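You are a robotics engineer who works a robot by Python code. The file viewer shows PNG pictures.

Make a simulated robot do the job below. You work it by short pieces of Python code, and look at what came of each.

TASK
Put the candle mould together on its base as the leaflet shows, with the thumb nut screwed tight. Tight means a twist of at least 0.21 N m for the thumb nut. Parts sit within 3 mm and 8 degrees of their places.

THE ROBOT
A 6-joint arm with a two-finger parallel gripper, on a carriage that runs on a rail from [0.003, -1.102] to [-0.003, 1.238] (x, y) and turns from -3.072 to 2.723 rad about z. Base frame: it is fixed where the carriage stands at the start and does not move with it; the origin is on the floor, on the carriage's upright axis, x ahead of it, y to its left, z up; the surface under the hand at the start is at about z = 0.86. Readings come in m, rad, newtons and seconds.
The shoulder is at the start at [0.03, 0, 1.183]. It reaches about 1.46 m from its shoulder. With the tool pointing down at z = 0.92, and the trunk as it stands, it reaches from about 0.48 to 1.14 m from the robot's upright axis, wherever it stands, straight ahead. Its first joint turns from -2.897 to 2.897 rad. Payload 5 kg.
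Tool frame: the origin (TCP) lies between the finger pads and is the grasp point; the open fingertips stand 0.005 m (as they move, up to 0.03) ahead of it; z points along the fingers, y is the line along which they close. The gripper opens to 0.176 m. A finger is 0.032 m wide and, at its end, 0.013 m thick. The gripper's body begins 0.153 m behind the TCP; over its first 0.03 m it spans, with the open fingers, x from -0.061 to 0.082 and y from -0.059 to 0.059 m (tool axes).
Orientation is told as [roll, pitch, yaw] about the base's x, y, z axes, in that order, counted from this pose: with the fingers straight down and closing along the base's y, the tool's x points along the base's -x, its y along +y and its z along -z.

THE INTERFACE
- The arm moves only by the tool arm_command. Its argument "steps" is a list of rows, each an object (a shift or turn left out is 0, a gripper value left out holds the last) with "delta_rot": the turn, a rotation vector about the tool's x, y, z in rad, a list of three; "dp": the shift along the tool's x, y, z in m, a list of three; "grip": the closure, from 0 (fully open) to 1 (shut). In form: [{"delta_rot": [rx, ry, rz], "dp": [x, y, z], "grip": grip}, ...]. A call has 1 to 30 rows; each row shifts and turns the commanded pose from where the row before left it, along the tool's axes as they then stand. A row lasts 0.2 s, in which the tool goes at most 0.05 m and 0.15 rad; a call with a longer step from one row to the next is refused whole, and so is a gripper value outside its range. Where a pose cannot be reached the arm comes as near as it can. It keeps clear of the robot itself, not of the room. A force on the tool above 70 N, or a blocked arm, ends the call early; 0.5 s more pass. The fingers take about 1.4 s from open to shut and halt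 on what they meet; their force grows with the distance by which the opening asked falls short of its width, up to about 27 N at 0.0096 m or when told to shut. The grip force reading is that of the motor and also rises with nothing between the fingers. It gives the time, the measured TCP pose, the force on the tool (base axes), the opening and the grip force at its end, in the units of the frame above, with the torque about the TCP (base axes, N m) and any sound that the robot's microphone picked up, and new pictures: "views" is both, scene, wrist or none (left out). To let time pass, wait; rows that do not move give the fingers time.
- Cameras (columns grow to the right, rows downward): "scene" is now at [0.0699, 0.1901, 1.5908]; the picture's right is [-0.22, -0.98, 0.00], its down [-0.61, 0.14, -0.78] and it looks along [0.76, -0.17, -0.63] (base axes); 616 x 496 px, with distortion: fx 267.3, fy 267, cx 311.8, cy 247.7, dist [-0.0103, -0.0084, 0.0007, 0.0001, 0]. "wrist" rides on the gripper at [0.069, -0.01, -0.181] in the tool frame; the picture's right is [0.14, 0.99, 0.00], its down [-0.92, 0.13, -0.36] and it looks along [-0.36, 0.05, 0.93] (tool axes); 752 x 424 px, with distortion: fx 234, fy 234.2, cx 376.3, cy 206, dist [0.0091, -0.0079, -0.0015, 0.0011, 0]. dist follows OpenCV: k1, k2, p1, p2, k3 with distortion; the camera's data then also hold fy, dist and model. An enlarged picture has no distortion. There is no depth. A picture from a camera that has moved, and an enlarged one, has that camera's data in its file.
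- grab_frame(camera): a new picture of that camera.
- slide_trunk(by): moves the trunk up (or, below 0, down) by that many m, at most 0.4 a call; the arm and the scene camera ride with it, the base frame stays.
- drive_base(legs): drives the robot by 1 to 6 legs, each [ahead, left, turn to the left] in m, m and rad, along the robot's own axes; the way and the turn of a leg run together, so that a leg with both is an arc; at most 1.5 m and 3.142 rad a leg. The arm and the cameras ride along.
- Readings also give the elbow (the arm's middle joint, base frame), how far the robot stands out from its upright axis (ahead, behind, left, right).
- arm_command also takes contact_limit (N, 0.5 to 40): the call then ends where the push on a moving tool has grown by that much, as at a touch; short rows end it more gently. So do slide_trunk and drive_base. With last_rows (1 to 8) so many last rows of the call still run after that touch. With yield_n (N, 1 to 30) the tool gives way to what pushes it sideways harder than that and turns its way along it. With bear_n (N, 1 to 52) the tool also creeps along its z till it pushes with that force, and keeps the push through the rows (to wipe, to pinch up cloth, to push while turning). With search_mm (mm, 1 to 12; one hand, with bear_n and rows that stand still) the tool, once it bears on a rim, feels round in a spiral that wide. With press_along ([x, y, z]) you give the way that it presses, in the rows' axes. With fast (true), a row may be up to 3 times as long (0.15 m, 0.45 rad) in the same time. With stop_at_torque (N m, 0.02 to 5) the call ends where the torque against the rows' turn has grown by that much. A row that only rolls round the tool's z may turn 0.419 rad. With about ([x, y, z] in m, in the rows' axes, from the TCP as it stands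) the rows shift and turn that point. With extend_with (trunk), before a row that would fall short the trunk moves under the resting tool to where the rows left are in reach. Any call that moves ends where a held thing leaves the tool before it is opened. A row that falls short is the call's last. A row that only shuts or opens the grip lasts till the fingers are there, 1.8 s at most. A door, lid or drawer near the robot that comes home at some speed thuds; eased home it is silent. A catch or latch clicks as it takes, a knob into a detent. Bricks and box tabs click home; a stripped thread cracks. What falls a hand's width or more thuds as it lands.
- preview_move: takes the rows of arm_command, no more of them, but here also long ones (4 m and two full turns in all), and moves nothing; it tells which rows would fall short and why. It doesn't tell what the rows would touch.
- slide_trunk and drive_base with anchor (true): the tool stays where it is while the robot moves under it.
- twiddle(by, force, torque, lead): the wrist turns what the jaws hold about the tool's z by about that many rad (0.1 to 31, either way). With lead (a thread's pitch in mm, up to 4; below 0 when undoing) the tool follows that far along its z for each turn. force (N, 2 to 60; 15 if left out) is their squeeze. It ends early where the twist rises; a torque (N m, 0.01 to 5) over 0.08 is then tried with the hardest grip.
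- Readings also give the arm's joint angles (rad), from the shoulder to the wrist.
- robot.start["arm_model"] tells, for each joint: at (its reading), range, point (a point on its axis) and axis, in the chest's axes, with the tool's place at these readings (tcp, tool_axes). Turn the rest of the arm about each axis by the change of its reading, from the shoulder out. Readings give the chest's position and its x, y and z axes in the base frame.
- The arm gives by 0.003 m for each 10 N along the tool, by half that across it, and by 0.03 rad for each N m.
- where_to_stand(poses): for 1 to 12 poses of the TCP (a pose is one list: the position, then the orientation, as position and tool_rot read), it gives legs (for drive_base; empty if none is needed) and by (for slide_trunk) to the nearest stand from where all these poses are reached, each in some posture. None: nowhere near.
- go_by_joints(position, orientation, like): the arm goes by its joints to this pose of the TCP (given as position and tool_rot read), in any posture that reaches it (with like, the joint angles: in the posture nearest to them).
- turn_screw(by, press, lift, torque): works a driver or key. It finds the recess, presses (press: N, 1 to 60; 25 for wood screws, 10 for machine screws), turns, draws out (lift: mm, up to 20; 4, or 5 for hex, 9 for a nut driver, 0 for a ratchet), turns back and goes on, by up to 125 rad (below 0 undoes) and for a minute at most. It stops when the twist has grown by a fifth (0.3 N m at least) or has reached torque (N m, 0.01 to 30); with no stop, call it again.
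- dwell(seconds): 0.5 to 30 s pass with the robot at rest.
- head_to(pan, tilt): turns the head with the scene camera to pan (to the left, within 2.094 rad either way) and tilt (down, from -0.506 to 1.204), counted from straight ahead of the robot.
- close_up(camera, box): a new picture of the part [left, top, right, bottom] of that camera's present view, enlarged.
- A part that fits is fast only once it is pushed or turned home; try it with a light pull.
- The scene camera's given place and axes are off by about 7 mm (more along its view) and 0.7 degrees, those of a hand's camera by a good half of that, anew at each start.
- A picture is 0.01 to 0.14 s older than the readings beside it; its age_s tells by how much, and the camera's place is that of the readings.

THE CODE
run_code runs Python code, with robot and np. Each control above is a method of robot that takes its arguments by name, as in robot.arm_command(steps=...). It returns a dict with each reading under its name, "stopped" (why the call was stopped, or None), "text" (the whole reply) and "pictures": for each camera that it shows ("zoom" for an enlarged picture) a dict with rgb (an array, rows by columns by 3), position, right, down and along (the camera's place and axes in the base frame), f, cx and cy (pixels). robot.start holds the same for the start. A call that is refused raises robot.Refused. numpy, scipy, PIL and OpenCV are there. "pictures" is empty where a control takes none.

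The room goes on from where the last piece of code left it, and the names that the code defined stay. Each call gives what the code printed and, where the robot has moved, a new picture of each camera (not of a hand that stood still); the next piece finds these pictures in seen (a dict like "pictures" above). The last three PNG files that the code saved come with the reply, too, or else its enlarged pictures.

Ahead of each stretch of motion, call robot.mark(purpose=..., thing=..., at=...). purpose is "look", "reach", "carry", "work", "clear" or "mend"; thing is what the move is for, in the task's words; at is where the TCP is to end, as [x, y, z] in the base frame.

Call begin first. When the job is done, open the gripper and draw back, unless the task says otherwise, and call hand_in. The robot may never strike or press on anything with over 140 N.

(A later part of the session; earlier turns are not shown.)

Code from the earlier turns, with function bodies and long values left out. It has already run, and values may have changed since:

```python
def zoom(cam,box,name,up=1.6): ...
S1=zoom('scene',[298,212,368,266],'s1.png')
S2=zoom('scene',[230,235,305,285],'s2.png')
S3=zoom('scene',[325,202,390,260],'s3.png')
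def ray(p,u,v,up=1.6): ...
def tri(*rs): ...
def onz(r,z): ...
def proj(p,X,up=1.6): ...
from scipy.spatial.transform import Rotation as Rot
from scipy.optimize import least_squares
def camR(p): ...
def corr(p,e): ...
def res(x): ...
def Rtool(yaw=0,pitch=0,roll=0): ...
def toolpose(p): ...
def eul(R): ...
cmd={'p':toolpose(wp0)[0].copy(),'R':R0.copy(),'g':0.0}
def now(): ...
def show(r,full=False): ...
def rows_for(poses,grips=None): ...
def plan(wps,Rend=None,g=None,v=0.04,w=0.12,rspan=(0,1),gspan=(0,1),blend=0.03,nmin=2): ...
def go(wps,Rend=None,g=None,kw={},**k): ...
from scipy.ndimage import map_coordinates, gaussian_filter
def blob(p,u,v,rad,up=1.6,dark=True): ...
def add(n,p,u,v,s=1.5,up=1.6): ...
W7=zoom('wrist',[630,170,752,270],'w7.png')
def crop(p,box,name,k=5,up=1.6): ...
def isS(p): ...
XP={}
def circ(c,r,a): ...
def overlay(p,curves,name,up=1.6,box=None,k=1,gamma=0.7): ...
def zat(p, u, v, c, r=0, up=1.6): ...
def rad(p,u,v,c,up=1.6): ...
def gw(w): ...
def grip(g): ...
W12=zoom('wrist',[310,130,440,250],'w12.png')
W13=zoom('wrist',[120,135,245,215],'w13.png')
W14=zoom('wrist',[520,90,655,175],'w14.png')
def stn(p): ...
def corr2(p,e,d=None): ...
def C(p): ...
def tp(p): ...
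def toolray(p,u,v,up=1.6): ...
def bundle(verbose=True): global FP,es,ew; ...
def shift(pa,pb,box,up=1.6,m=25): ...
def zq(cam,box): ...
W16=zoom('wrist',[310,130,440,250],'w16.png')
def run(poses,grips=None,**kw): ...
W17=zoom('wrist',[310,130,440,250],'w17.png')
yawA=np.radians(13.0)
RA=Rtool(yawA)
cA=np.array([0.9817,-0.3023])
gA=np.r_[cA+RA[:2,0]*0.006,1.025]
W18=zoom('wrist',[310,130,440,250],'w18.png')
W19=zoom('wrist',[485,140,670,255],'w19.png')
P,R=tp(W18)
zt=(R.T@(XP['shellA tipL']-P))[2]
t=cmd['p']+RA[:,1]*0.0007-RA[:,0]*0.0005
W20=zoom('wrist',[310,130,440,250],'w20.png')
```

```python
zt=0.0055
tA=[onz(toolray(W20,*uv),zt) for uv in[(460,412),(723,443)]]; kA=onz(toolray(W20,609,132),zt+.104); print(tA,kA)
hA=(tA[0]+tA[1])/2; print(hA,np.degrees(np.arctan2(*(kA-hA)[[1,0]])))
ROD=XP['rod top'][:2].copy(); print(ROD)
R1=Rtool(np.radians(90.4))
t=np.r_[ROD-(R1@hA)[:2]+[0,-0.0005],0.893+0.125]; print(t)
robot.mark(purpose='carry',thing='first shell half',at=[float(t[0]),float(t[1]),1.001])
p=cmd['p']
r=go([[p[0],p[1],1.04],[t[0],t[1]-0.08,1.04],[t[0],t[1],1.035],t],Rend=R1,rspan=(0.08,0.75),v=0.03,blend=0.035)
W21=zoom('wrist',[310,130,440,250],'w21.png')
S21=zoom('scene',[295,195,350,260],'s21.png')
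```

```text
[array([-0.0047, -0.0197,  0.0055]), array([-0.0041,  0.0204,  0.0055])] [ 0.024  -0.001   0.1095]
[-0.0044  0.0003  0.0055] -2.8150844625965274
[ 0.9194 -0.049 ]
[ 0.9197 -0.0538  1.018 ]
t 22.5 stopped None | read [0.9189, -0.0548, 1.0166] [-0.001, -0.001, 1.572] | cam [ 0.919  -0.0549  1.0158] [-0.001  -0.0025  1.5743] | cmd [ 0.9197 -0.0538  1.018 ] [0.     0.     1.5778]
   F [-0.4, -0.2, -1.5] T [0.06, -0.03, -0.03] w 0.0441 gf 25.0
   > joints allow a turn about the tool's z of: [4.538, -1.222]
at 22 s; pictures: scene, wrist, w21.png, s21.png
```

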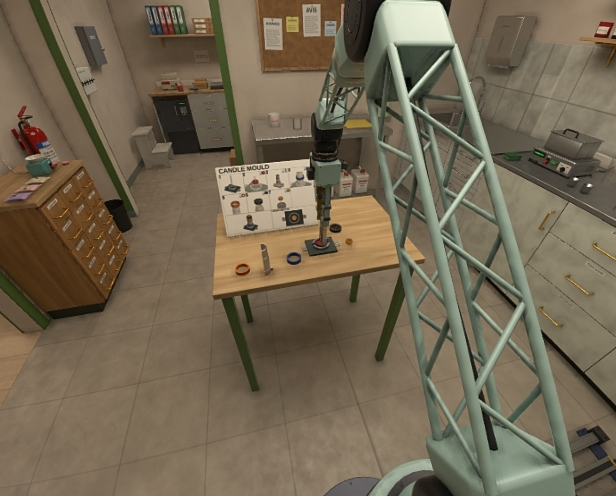

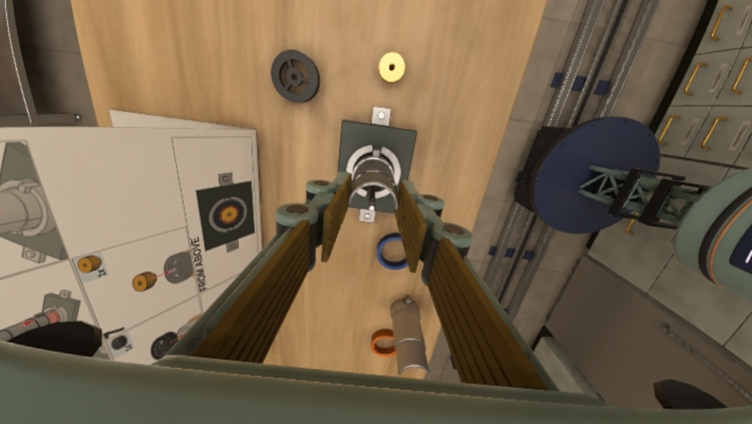

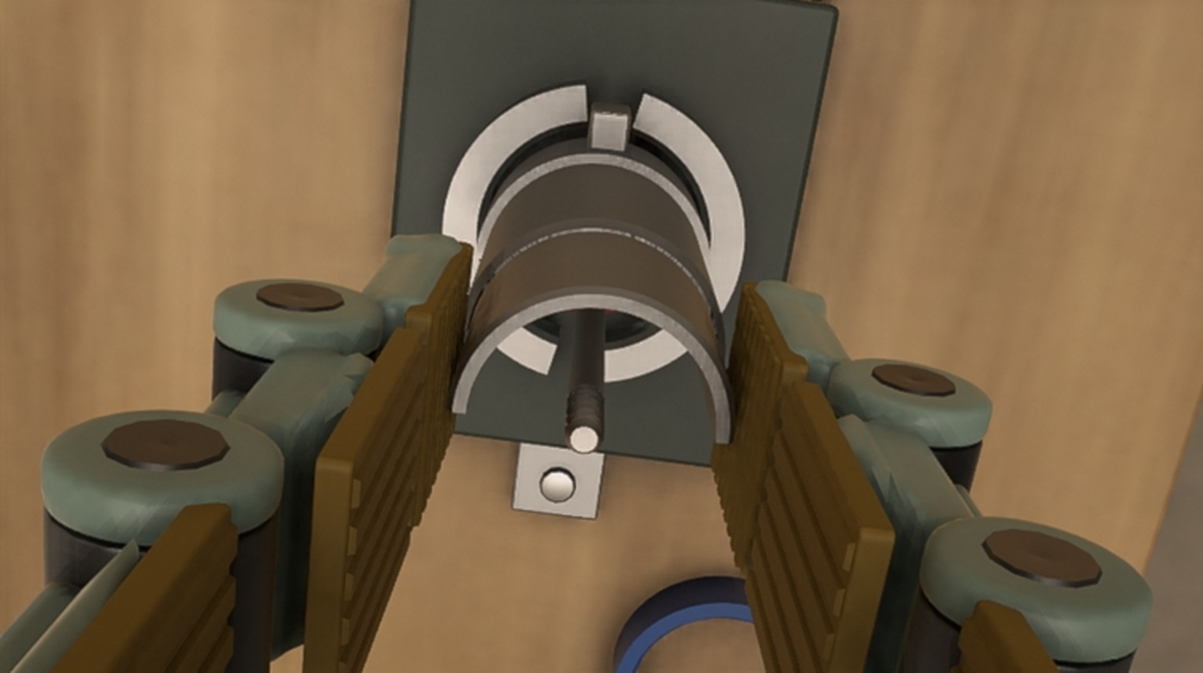

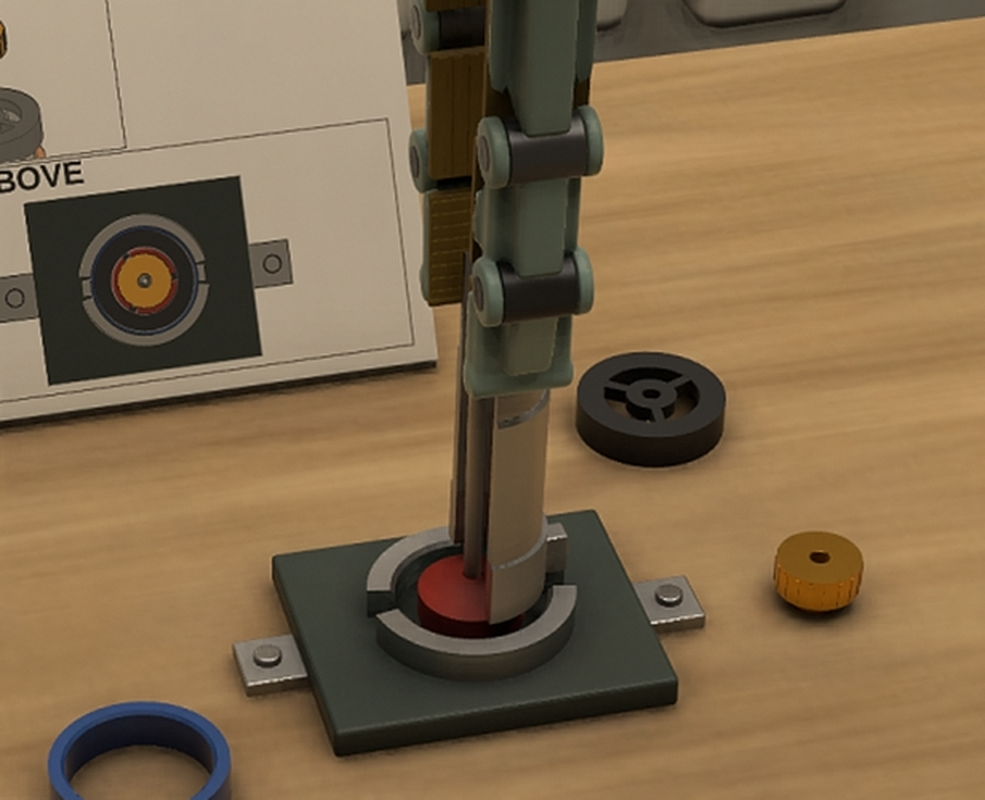

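```python
W22=zoom('wrist',[340,45,430,135],'w22.png')
add('rod top',W21,584,438.5,1); add('screwL',W21,557.5,485.5,1); add('slot Rf',W21,585.5,85,1.5); add('slot Rn',W21,645,93.5,1.5); add('slot Lf',W21,548,374,1.5)
print(proj(C(W22),XP['nut hole']),proj(C(W22),XP['screwR']))
S22=zoom('scene',[306,222,340,252],'s22.png')
crop(W21,(430,70,770,290),'c.png',k=3)
```

```text
[[653.5426 174.7653]] [[575.6451 534.475 ]]
at 22 s; pictures: w22.png, s22.png, c.png
```

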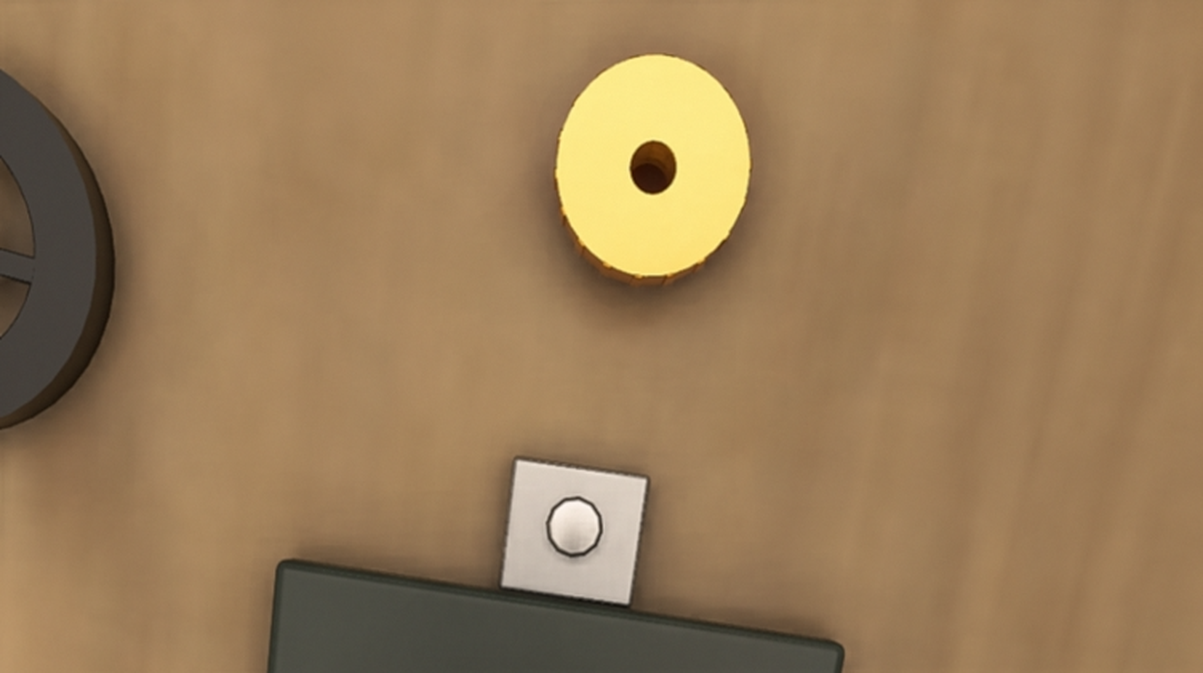

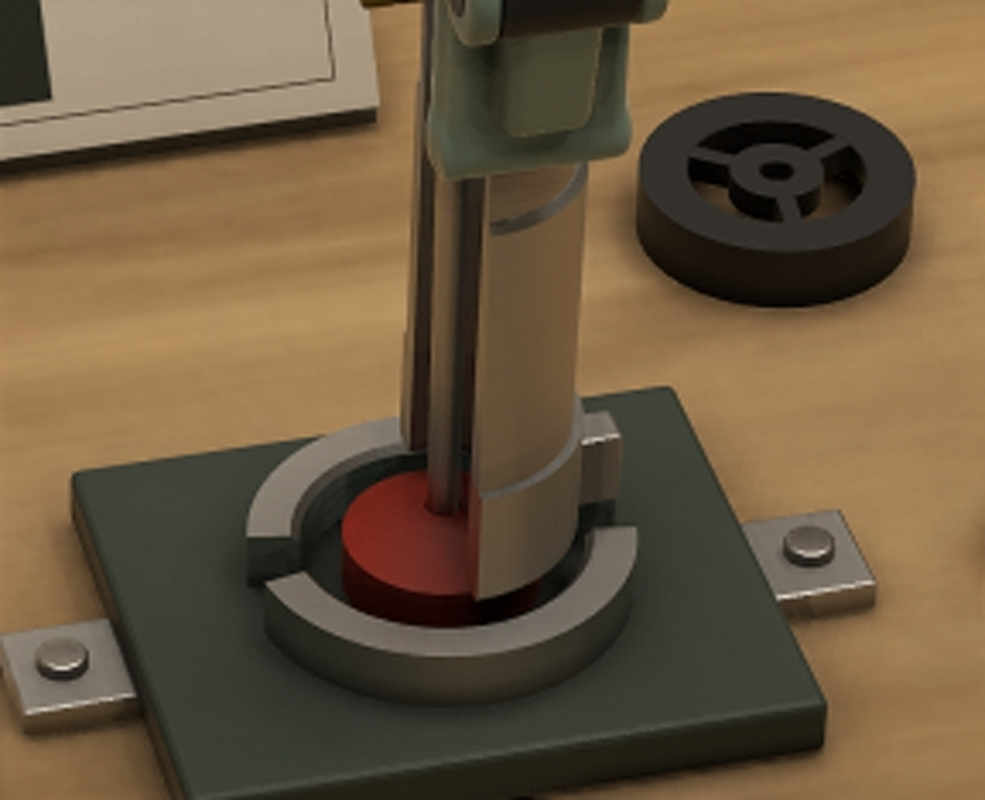

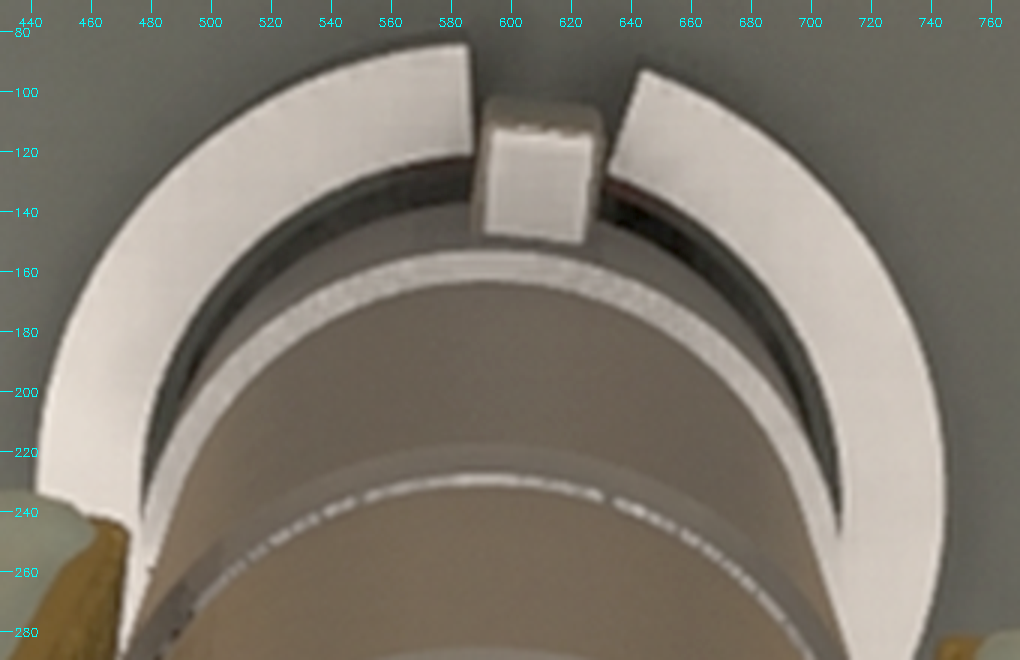

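```python
add('nut hole',W22,*blob(W22,653,167,24),1); add('screwR',W22,574.5,526.5,1.5)
add('screwR',S22,809,543,2); add('screwL',S22,62,656,2); add('slot Ln',S22,265,582,2); add('slot Rn',S22,637,527,2); add('slot Lf',S22,247,536,2);add('cap hole',S22,776,171,1.5)
bundle()
def snap(p,X,Xt,k=4,sig=0.8,thr=4):
    # edge points near the projected curve; native pixels of the enlarged picture
    q=C(p); uv=proj(q,X,1); t=proj(q,Xt,1)-uv; t/=np.linalg.norm(t,axis=1)[:,None]; n=np.c_[-t[:,1],t[:,0]]
    if 'sm' not in p: p['sm']=gaussian_filter(p['rgb'].astype(float),(sig,sig,0))
    s=np.arange(-k,k+.01,.25); out=np.zeros_like(uv); ok=np.zeros(len(uv),bool); H,W=p['rgb'].shape[:2]
    for i in range(len(uv)):
        if not(k+2<uv[i,0]<W-k-2 and k+2<uv[i,1]<H-k-2): continue
        pr=0
        for a in(-1,0,1):
            c=uv[i]+a*t[i]+s[:,None]*n[i]
            pr=pr+np.stack([map_coordinates(p['sm'][...,j],[c[:,1],c[:,0]],order=1) for j in range(3)],1)/3
        g=np.linalg.norm(pr[4:]-pr[:-4],axis=1); ss=s[2:-2]; j=(g*np.exp(-(ss/(k*1.0))**2/2)).argmax()
        if g[j]>thr and 0<j<len(g)-1:
            lo,hi=max(j-3,0),min(j+4,len(g)); w=np.clip(g[lo:hi]-0.7*g[j],0,None); out[i]=uv[i]+n[i]*(w@ss[lo:hi]/w.sum()); ok[i]=True
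    return out,n,ok
def fitedges(model,x0,prior,ks=(6,4,2.5,2),extra=None):
    x=np.array(x0,float); x0=x.copy(); prior=np.array(prior,float)
    for k in ks:
        E=[snap(p,X,Xt,k) for p,X,Xt in model(x)]; Q=[C(p) for p,_,_ in model(x)]
        def res(x):
            r=[(((proj(q,X,1)-e)*n).sum(1))[ok]/0.5 for (p,X,Xt),(e,n,ok),q in zip(model(x),E,Q)]
            return np.concatenate(r+[(x-x0)/prior]+([extra(x)] if extra else []))
        s=least_squares(res,x,loss='cauchy',x_scale=prior); x=s.x
    r=res(x); i=0; rep=[]
    for e,n,ok in E: rep.append((int(ok.sum()),round(float(np.median(np.abs(r[i:i+ok.sum()]))*.5),2) if ok.sum() else None)); i+=ok.sum()
    print('edges',rep); return x
def arc(T,r,h,a0,a1,n=24):
    a=np.radians(np.linspace(a0,a1,n)); f=lambda a:np.c_[r*np.cos(a),r*np.sin(a),np.full(len(a),h)]@T[1].T+T[0]
    return f(a),f(a+1e-3)
def seg(T,a,b,n=10):
    a,b=np.array(a,float),np.array(b,float); X=a+np.linspace(0,1,n)[:,None]*(b-a); return X@T[1].T+T[0],(X+(b-a)*1e-3)@T[1].T+T[0]
def pose(x): return np.array(x[:3]),Rot.from_euler('zxy',[x[5],x[3],x[4]]).as_matrix()
# collar
def mcol(x):
    T=(np.r_[x[:2],0],np.eye(3)); L=[]
    for p,ar in[(W12,(110,250)),(W16,(110,250)),(W17,(130,230)),(W21,(195,255)),(W21,(285,345)),(W19,(110,250)),(W19,(-70,60)),(S1,(110,250)),(S1,(-70,-10))]:
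        L+=[(p,*arc(T,x[2],x[4],*ar)),(p,*arc(T,x[3],x[4],*ar))]
    return L
xc=fitedges(mcol,[*XP['rod top'][:2],.036,.028,.8871],[.002]*5,ks=(3,2,2)); print(xc)
```

```text
cost 33.043643745149744 
es [-0.0002 -0.0008 -0.0016 -0.0135  0.0108  0.0059] 
ew [ 0.0023  0.0017  0.0022  0.0007  0.002  -0.0025] 
F [[ 0.0161  0.03    0.0251]
 [ 0.0175  0.0475 -0.0201]
 [ 0.0179  0.0482 -0.0706]]
(np.float64(0.7482), np.float64(-0.3134), np.float64(1.4065)) [-0.0003  0.0003 -0.0003 -0.0003  0.0005  0.0004]
(np.float64(0.7728), np.float64(-0.2043), np.float64(1.0743)) [ 0.0011 -0.0008  0.0006  0.0001 -0.0001 -0.0006]
(np.float64(0.7729), np.float64(-0.2086), np.float64(1.1515)) [ 0.0003 -0.0003 -0.0005 -0.0005 -0.0004  0.0003]
(np.float64(0.8498), np.float64(-0.0592), np.float64(1.2331)) [ 0.0011  0.0001  0.0001  0.     -0.0009 -0.0006]
(np.float64(0.8516), np.float64(-0.0581), np.float64(1.0982)) [-0.0001 -0.0006 -0.0001 -0.0002  0.      0.0002]
(np.float64(0.8516), np.float64(-0.0575), np.float64(1.2118)) [-0.0002  0.0001 -0.0006  0.0003 -0.0005  0.0011]
(np.float64(0.8518), np.float64(-0.0596), np.float64(1.2328)) [-0.0006  0.0011  0.0002  0.0003  0.0007 -0.0006]
(np.float64(0.91), np.float64(-0.3293), np.float64(1.204)) [-0.0002 -0.0003  0.0001  0.0001  0.0006 -0.0002]
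(np.float64(0.9291), np.float64(-0.1243), np.float64(1.1966)) [-0.0002  0.0008  0.0005 -0.0001 -0.      0.0004]
blue [0.8656 0.0768 0.8792]
cap hole [ 1.0305 -0.1482  0.8763]
corner farR [ 0.9691 -0.1076  0.8739]
corner nearL [0.8703 0.0098 0.8738]
corner nearR [ 0.8703 -0.1089  0.8739]
held red [ 0.9186 -0.0494  1.0404]
nut hole [ 0.916  -0.1744  0.8812]
red hole [ 0.8415 -0.1969  0.8819]
rod base [ 0.9196 -0.0492  0.8762]
rod top [ 0.9196 -0.0492  1.015 ]
sB step far [0.8533 0.1988 0.8876]
sB step near [0.8021 0.1991 0.8873]
screwL [0.9193 0.0228 0.8714]
screwR [ 0.9199 -0.121   0.8714]
shellA key [ 0.9537 -0.3087  0.8791]
shellA tipL [ 0.9778 -0.2824  0.983 ]
shellA tipR [ 0.9869 -0.3217  0.9831]
shellB key [0.8276 0.1699 0.8792]
shellB tip far [0.8478 0.1991 0.9831]
shellB tip near [0.8071 0.1993 0.9829]
slot Lf [ 0.9263 -0.0138  0.8873]
slot Ln [ 0.9126 -0.0138  0.8872]
slot Rf [ 0.9266 -0.0843  0.8872]
slot Rn [ 0.9131 -0.0844  0.8873]
edges [(24, 0.19), (24, 0.08), (24, 0.06), (24, 0.02), (24, 0.09), (24, 0.11), (24, 0.17), (24, 0.28), (24, 0.15), (24, 0.08), (24, 0.19), (23, 0.12), (24, 0.2), (24, 0.09), (24, 0.29), (24, 0.17), (20, 0.04), (18, 0.17)]
[ 0.9197 -0.0491  0.036   0.0279  0.8872]
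at 22 s; pictures: none, as the robot has not moved
```

```python
ROD=xc[:2].copy(); ZT=0.8635
print(zat(S3,697,383,(0.9823,-0.302),.026),zat(S3,715,236,(0.9823,-0.302),.024),zat(S3,715,229,(0.9823,-0.302),.022))
def shell_curves(T,d,p,ar,kinds):
    r0,r1,r2,ri,h0,h1,H=d; L=[]
    if 'lo' in kinds: L+=[(p,*arc(T,r0,h0,*ar)),(p,*arc(T,r1,h0,*ar))]
    if 'mid' in kinds: L+=[(p,*arc(T,r1,h1,*ar))]
    if 'top' in kinds: L+=[(p,*arc(T,ri,H,*ar)),(p,*arc(T,r2,H-.001,*ar))]
    if 'bot' in kinds: L+=[(p,*arc(T,r0,0,*ar))]
    return L
def mdim(x):
    TA=pose([x[0],x[1],ZT,0,0,x[2]]); TB=pose([x[3],x[4],ZT,0,0,x[5]]); d=x[6:]
    L=shell_curves(TA,d,W18,(-80,80),('lo','mid','top'))+shell_curves(TA,d,W13,(-70,0),('lo','mid','top'))+shell_curves(TB,d,W14,(-80,80),('lo','mid','top'))+shell_curves(TB,d,W7,(-80,80),('lo',))
    L+=[(S2,*arc(TB,d[1],d[5],-85,0)),(S3,*arc(TA,d[1],d[5],-80,20))]
    return L
xd=fitedges(mdim,[.9823,-.302,np.radians(193),.8276,.1991,np.radians(270),.026,.024,.022,.019,.024,.083,.1196],[.002,.002,.002,.002,.002,.002,.001,.001,.001,.001,.003,.003,.001],ks=(5,3,2,2)); print(xd)
overlay(W14,[X for p,X,_ in mdim(xd) if p is W14],'o1.png'); overlay(W18,[X for p,X,_ in mdim(xd) if p is W18],'o2.png',box=(420,80,780,420),k=2)
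```

```text
[ 0.9566 -0.2981  0.889 ] [ 0.959  -0.2964  0.9449] [ 0.9609 -0.297   0.9462]
edges [(24, 0.14), (24, 0.33), (23, 0.95), (24, 0.12), (24, 0.22), (24, 0.06), (24, 0.1), (12, 0.34), (24, 0.13), (22, 0.06), (24, 0.17), (24, 0.11), (13, 0.65), (24, 0.15), (21, 0.1), (24, 0.52), (23, 0.31), (17, 0.26), (24, 0.77)]
[ 0.9826 -0.3021  3.3685  0.8277  0.1994  4.7124  0.026   0.024   0.0219
  0.0189  0.024   0.0837  0.1197]
at 22 s; pictures: o1.png, o2.png
```

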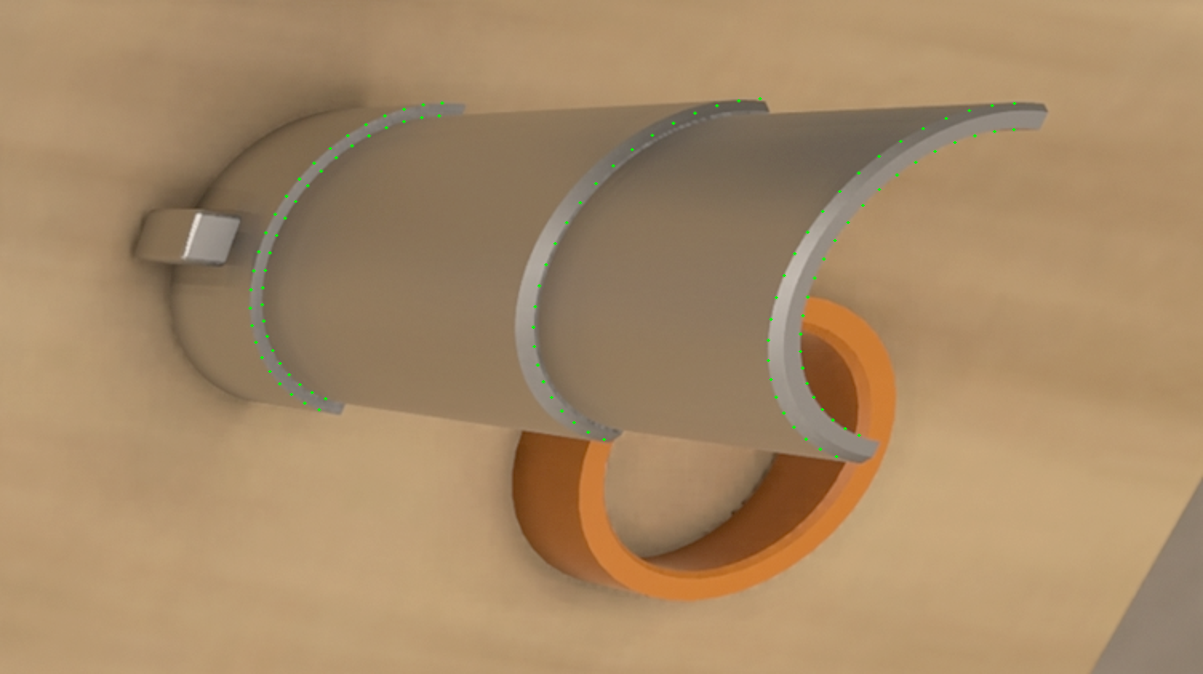

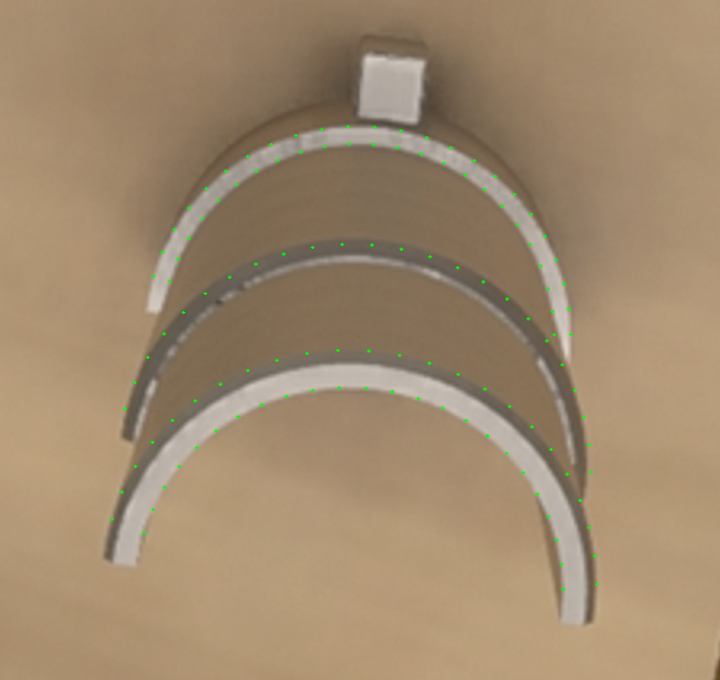

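```python
DIM=[.026,.024,.022,.019,.024,.0825,.1198]
def key_curves(T,p): return [(p,*seg(T,[.027,s*.0037,.016],[.032,s*.0037,.016],8)) for s in(-1,1)]
def mA(x):
    T=pose(x)
    return shell_curves(T,DIM,W21,(-55,55),('lo',))+shell_curves(T,DIM,W21,(-70,70),('top',))+key_curves(T,W21)+[(S22,*arc(T,.026,0,-85,-55,10)),(S22,*seg(T,[0,-.026,.002],[0,-.026,.02]))]
P,R=tp(W21); c0=P+R@hA; print(P,eul(R),c0)
xa=fitedges(mA,[c0[0],c0[1],c0[2]-.1198,0,0,np.radians(269)],[.002,.002,.002,.01,.01,.03],ks=(6,4,2.5,2))
print(xa,np.degrees(xa[3:]),'bottom-rod',xa[:2]-ROD)
T=pose(xa); print('key',T[0]+T[1]@[.03,0,0],'slot',(XP['slot Rf']+XP['slot Rn'])/2,'top',T[0]+T[1]@[0,0,.12])
overlay(W21,[X for p,X,_ in mA(xa) if p is W21],'o1.png',box=(420,70,780,460),k=2); overlay(S22,[X for p,X,_ in mA(xa) if p is S22]+[arc(T,.026,.024,-90,0)[0]],'o2.png')
```

```text
[ 0.9189 -0.0541  1.0162] [-0.001  -0.0024  1.5747] [ 0.9185 -0.0497  1.0107]
edges [(24, 0.14), (24, 0.2), (24, 0.14), (20, 0.2), (8, 0.12), (8, 0.25), (10, 0.06), (10, 0.19)]
[ 0.9197 -0.0481  0.8921  0.0113 -0.0074  4.7342] [  0.6488  -0.4222 271.2479] bottom-rod [-0.     0.001]
key [ 0.9203 -0.0781  0.8918] slot [ 0.9198 -0.0844  0.8872] top [ 0.9188 -0.0495  1.0121]
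at 22 s; pictures: o1.png, o2.png
```

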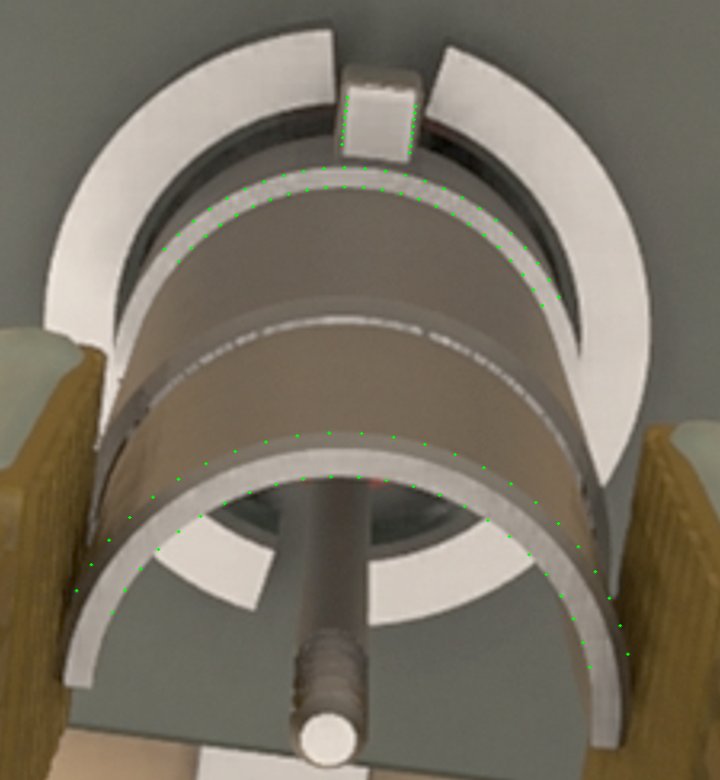

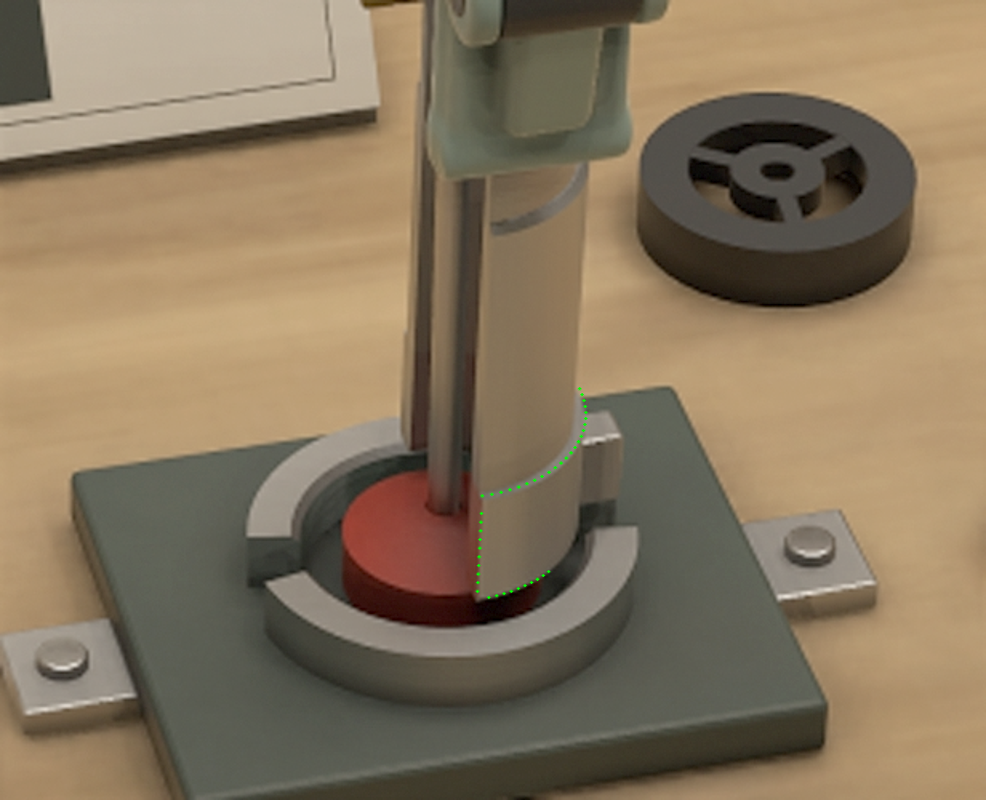

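```python
def corrected(T,Tgoal,P):
    # the commanded pose that takes a held part from T to Tgoal; P is where the TCP really is
    Q=Tgoal[1]@T[1].T
    return cmd['p']+(Tgoal[0]+Q@(P-T[0])-P),Q@cmd['R']
p,Rn=corrected(pose(xa),pose([*ROD,xa[2],0,0,np.radians(270.4)]),P); print(p,eul(Rn))
robot.mark(purpose='carry',thing='first shell half',at=[float(p[0]),float(p[1]),1.001])
poses=[(p+[0,0,-0.001],Rn)]+[(p+[0,0,-z],Rn) for z in(0.003,0.005,0.008,0.011,0.014,0.016,0.018,0.020)]
r=run(poses,contact_limit=7)
W23=zoom('wrist',[310,130,440,250],'w23.png')
S23=zoom('scene',[306,222,340,252],'s23.png')
```

```text
[ 0.9206 -0.0535  1.0181] [0.0074 0.0113 1.563 ]
t 24.9 stopped stopped in row 9: the force on the tool changed by as much as was asked; the commanded pose now lies on the row's line, as far along as the tool got | read [0.9218, -0.0535, 1.0002] [0.005, 0.01, 1.564] | cam [ 0.92   -0.0524  1.0013] [0.0052 0.0099 1.5655] | cmd [ 0.9206 -0.0535  1.0007] [0.0074 0.0113 1.563 ]
   F [-0.3, -0.2, 0.4] T [0.01, -0.01, 0.0] w 0.0441 gf 24.9
   > joints allow a turn about the tool's z of: [4.538, -1.396]
   > stopped in row 9: the force on the tool changed by as much as was asked; the commanded pose now lies on the row's line, as far along as the tool got
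at 25 s; pictures: scene, wrist, w23.png, s23.png
```

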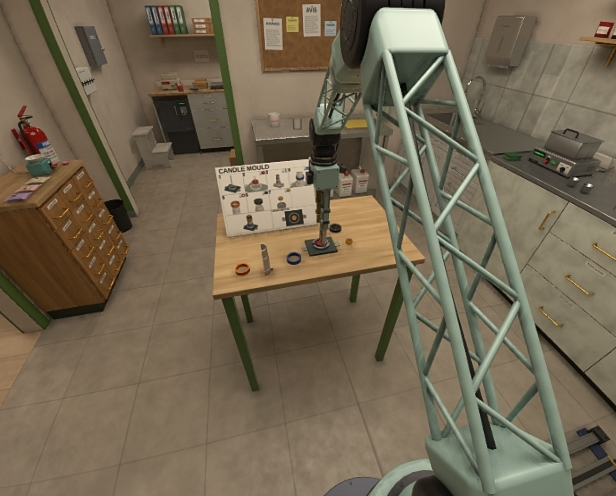

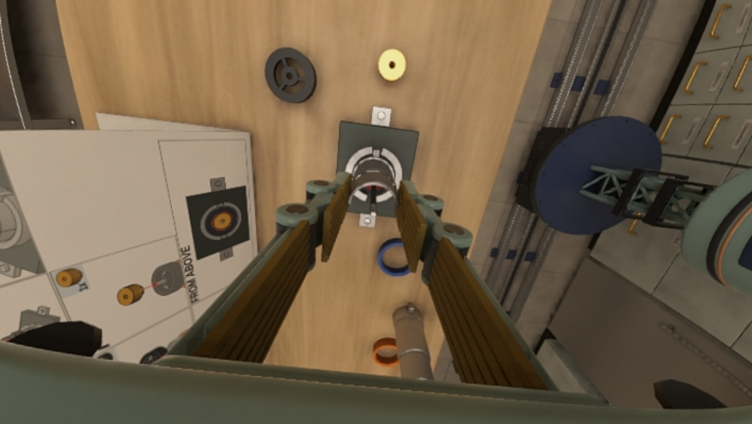

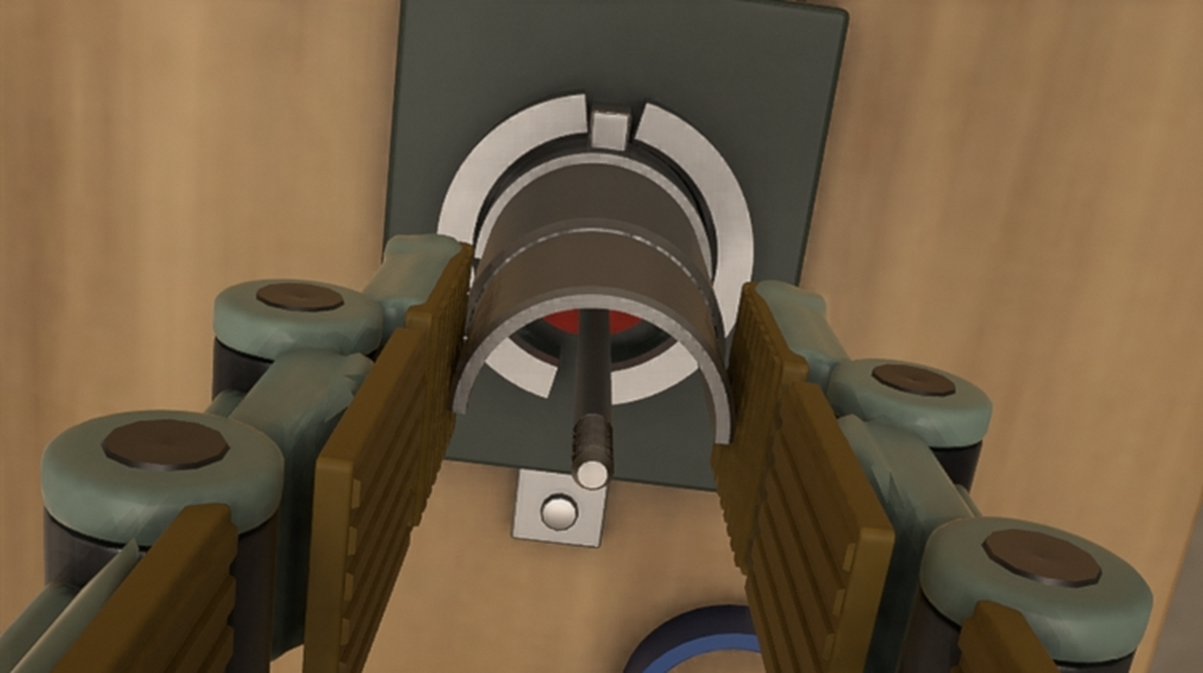

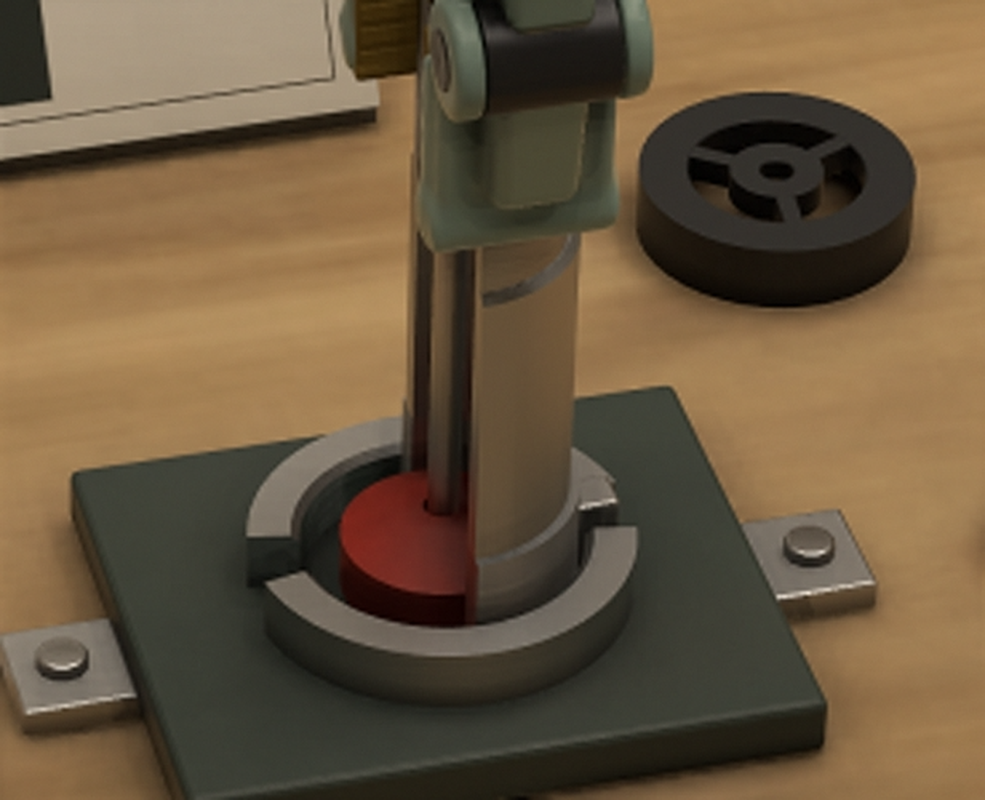

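```python
def mA2(x):
    T=pose(x); return [(S23,*arc(T,.026,.024,-85,-20,10)),(S23,*arc(T,.024,.024,-85,-20,10)),(S23,*seg(T,[0,-.026,.012],[0,-.026,.022]))]
print(fitedges(mA2,[*ROD,.876,0,0,np.radians(270.4)],[.0003,.001,.002,.001,.001,.003],ks=(4,2.5,2)))
robot.mark(purpose='clear',thing='first shell half',at=[float(a) for a in cmd['p']])
r=grip(gw(0.062))
RB=Rtool(np.radians(90)); t=np.array([0.8277,0.1874,1.022]); p=cmd['p']
robot.mark(purpose='reach',thing='second shell half',at=[0.8277,0.1874,0.995])
r=go([[p[0],p[1],1.055],[t[0],t[1],1.05],t],Rend=RB,rspan=(0.2,0.8),blend=0.03)
W24=zoom('wrist',[310,130,440,250],'w24.png')
S24=zoom('scene',[240,215,300,280],'s24.png')
S25=zoom('scene',[295,210,350,260],'s25.png')
```

```text
edges [(9, 0.03), (10, 0.08), (10, 0.26)]
[ 0.9197 -0.0482  0.8756  0.     -0.      4.7339]
t 25.7 stopped None | read [0.9217, -0.0538, 1.0002] [0.005, 0.01, 1.564] | cam [ 0.92   -0.0528  1.0012] [0.0053 0.0098 1.5656] | cmd [ 0.9206 -0.0535  1.0007] [0.0074 0.0113 1.563 ]
   F [0.2, -0.6, -0.5] T [0.0, -0.04, 0.0] w 0.062 gf 0.1
   > mean force: [0.33, -0.16, 0.05]
   > joints allow a turn about the tool's z of: [4.538, -1.396]
t 28.2 stopped None | read [0.8258, 0.1852, 1.0224] [0.005, 0.005, 1.573] | cam [0.8264 0.1848 1.0213] [0.0042 0.0043 1.5732] | cmd [0.8277 0.1874 1.022 ] [0.     0.     1.5708]
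   F [0.0, -0.6, 0.5] T [-0.02, -0.01, -0.01] w 0.062 gf 0.1
   > joints allow a turn about the tool's z of: [4.363, -1.571]
at 28 s; pictures: scene, wrist, w24.png, s24.png, s25.png
```

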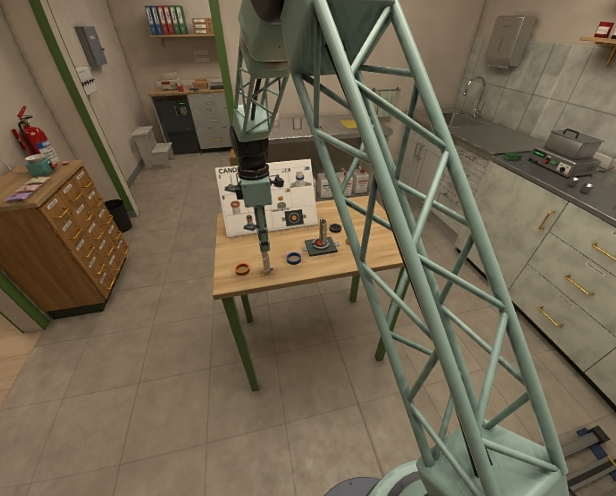

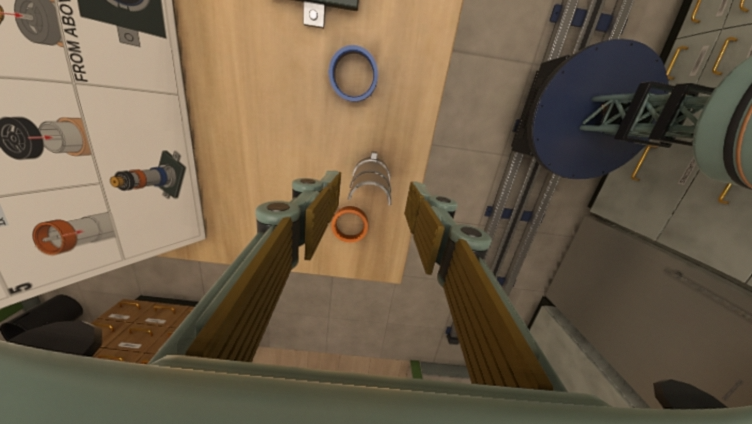

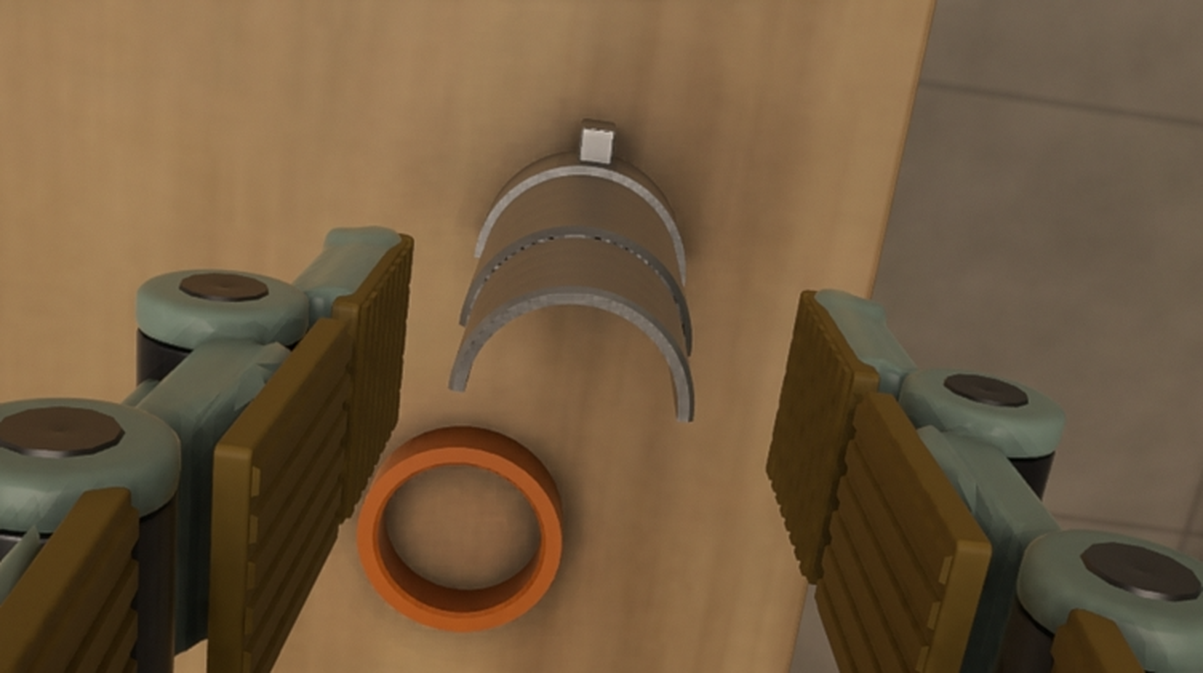

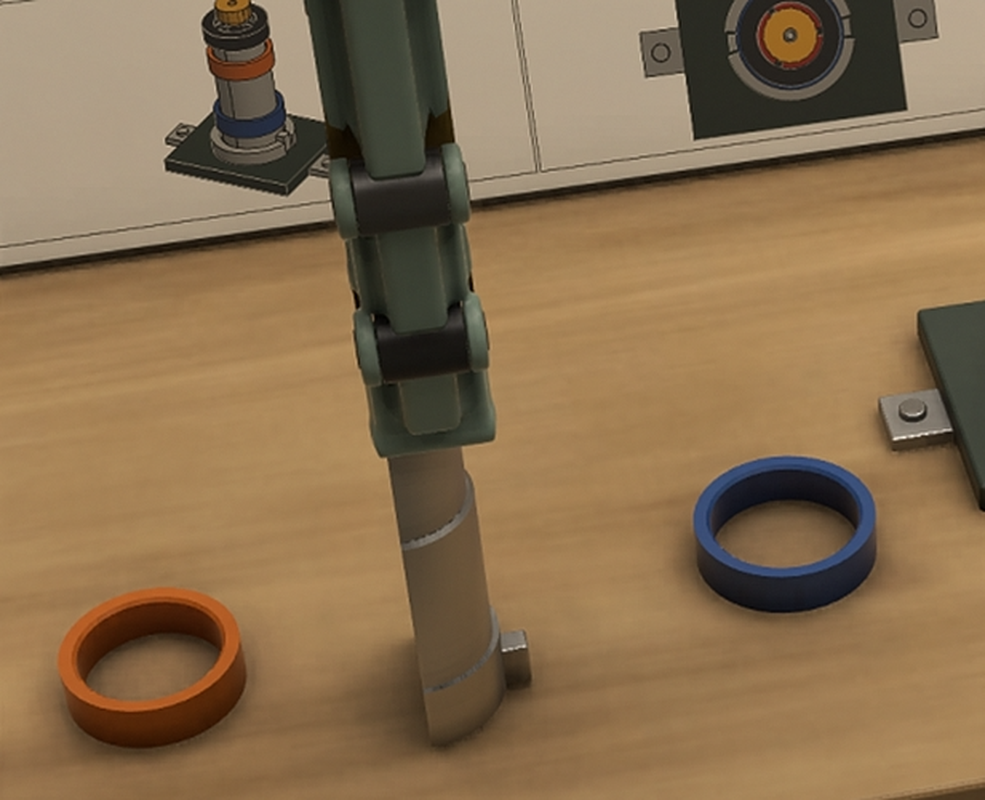

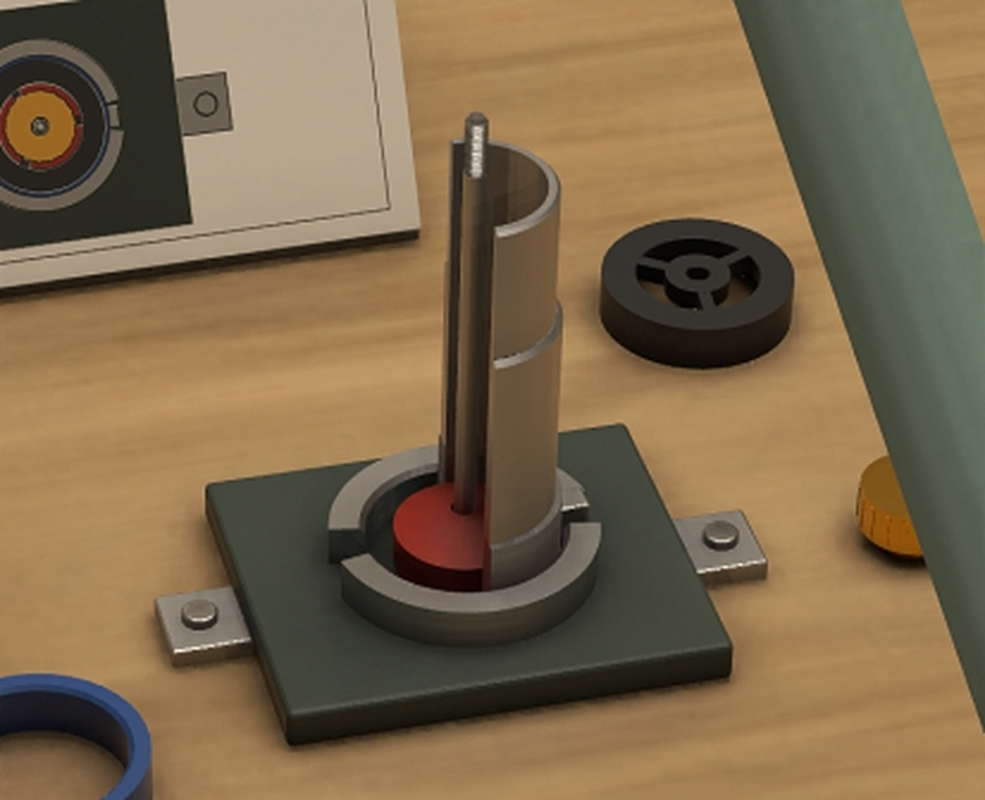

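```python
W25=zoom('wrist',[290,0,410,110],'w25.png')
add('shellB key',W24,597,146,2); add('shellB tip near',W24,684,420,2); add('shellB tip far',W24,458,390,2); add('sB step far',W24,475,255,2)
print(proj(C(W25),XP['screwL']))
zt=0.0385
tB=[onz(toolray(W24,*uv),zt) for uv in[(458,390),(684,420)]]; kB=onz(toolray(W24,597,146),zt+.104); print(tB,kB,(tB[0]+tB[1])/2)
def mA3(x):
    T=pose(x); return [(S25,*arc(T,.026,.024,-85,-20,10)),(S25,*seg(T,[0,-.026,.012],[0,-.026,.022])),(S25,*arc(T,.019,.1198,-85,30,20)),(S25,*seg(T,[0,-.022,.09],[0,-.022,.115])),(S25,*seg(T,[0,.022,.09],[0,.022,.115])),(S25,*seg(T,[0,.024,.03],[0,.024,.08]))]
x=fitedges(mA3,[*ROD,.876,0,0,np.radians(270.4)],[.0005,.001,.002,.0002,.0002,.02],ks=(3,2,2)); print(x,x[:2]-ROD,np.degrees(x[5]))
overlay(S25,[X for p,X,_ in mA3(x)],'o1.png',box=(380,90,640,640),k=2)
```

```text
[[379.2706  95.8299]]
[array([-0.0137, -0.0226,  0.0385]), array([-0.0137,  0.0177,  0.0385])] [ 0.0152 -0.0028  0.1425] [-0.0137 -0.0025  0.0385]
edges [(10, 0.56), (10, 0.17), (19, 1.02), (0, None), (10, 0.1), (8, 1.2)]
[ 0.9197 -0.0489  0.8758 -0.0001  0.      4.7147] [0.     0.0002] 270.13493899454863
at 28 s; pictures: w25.png, o1.png
```

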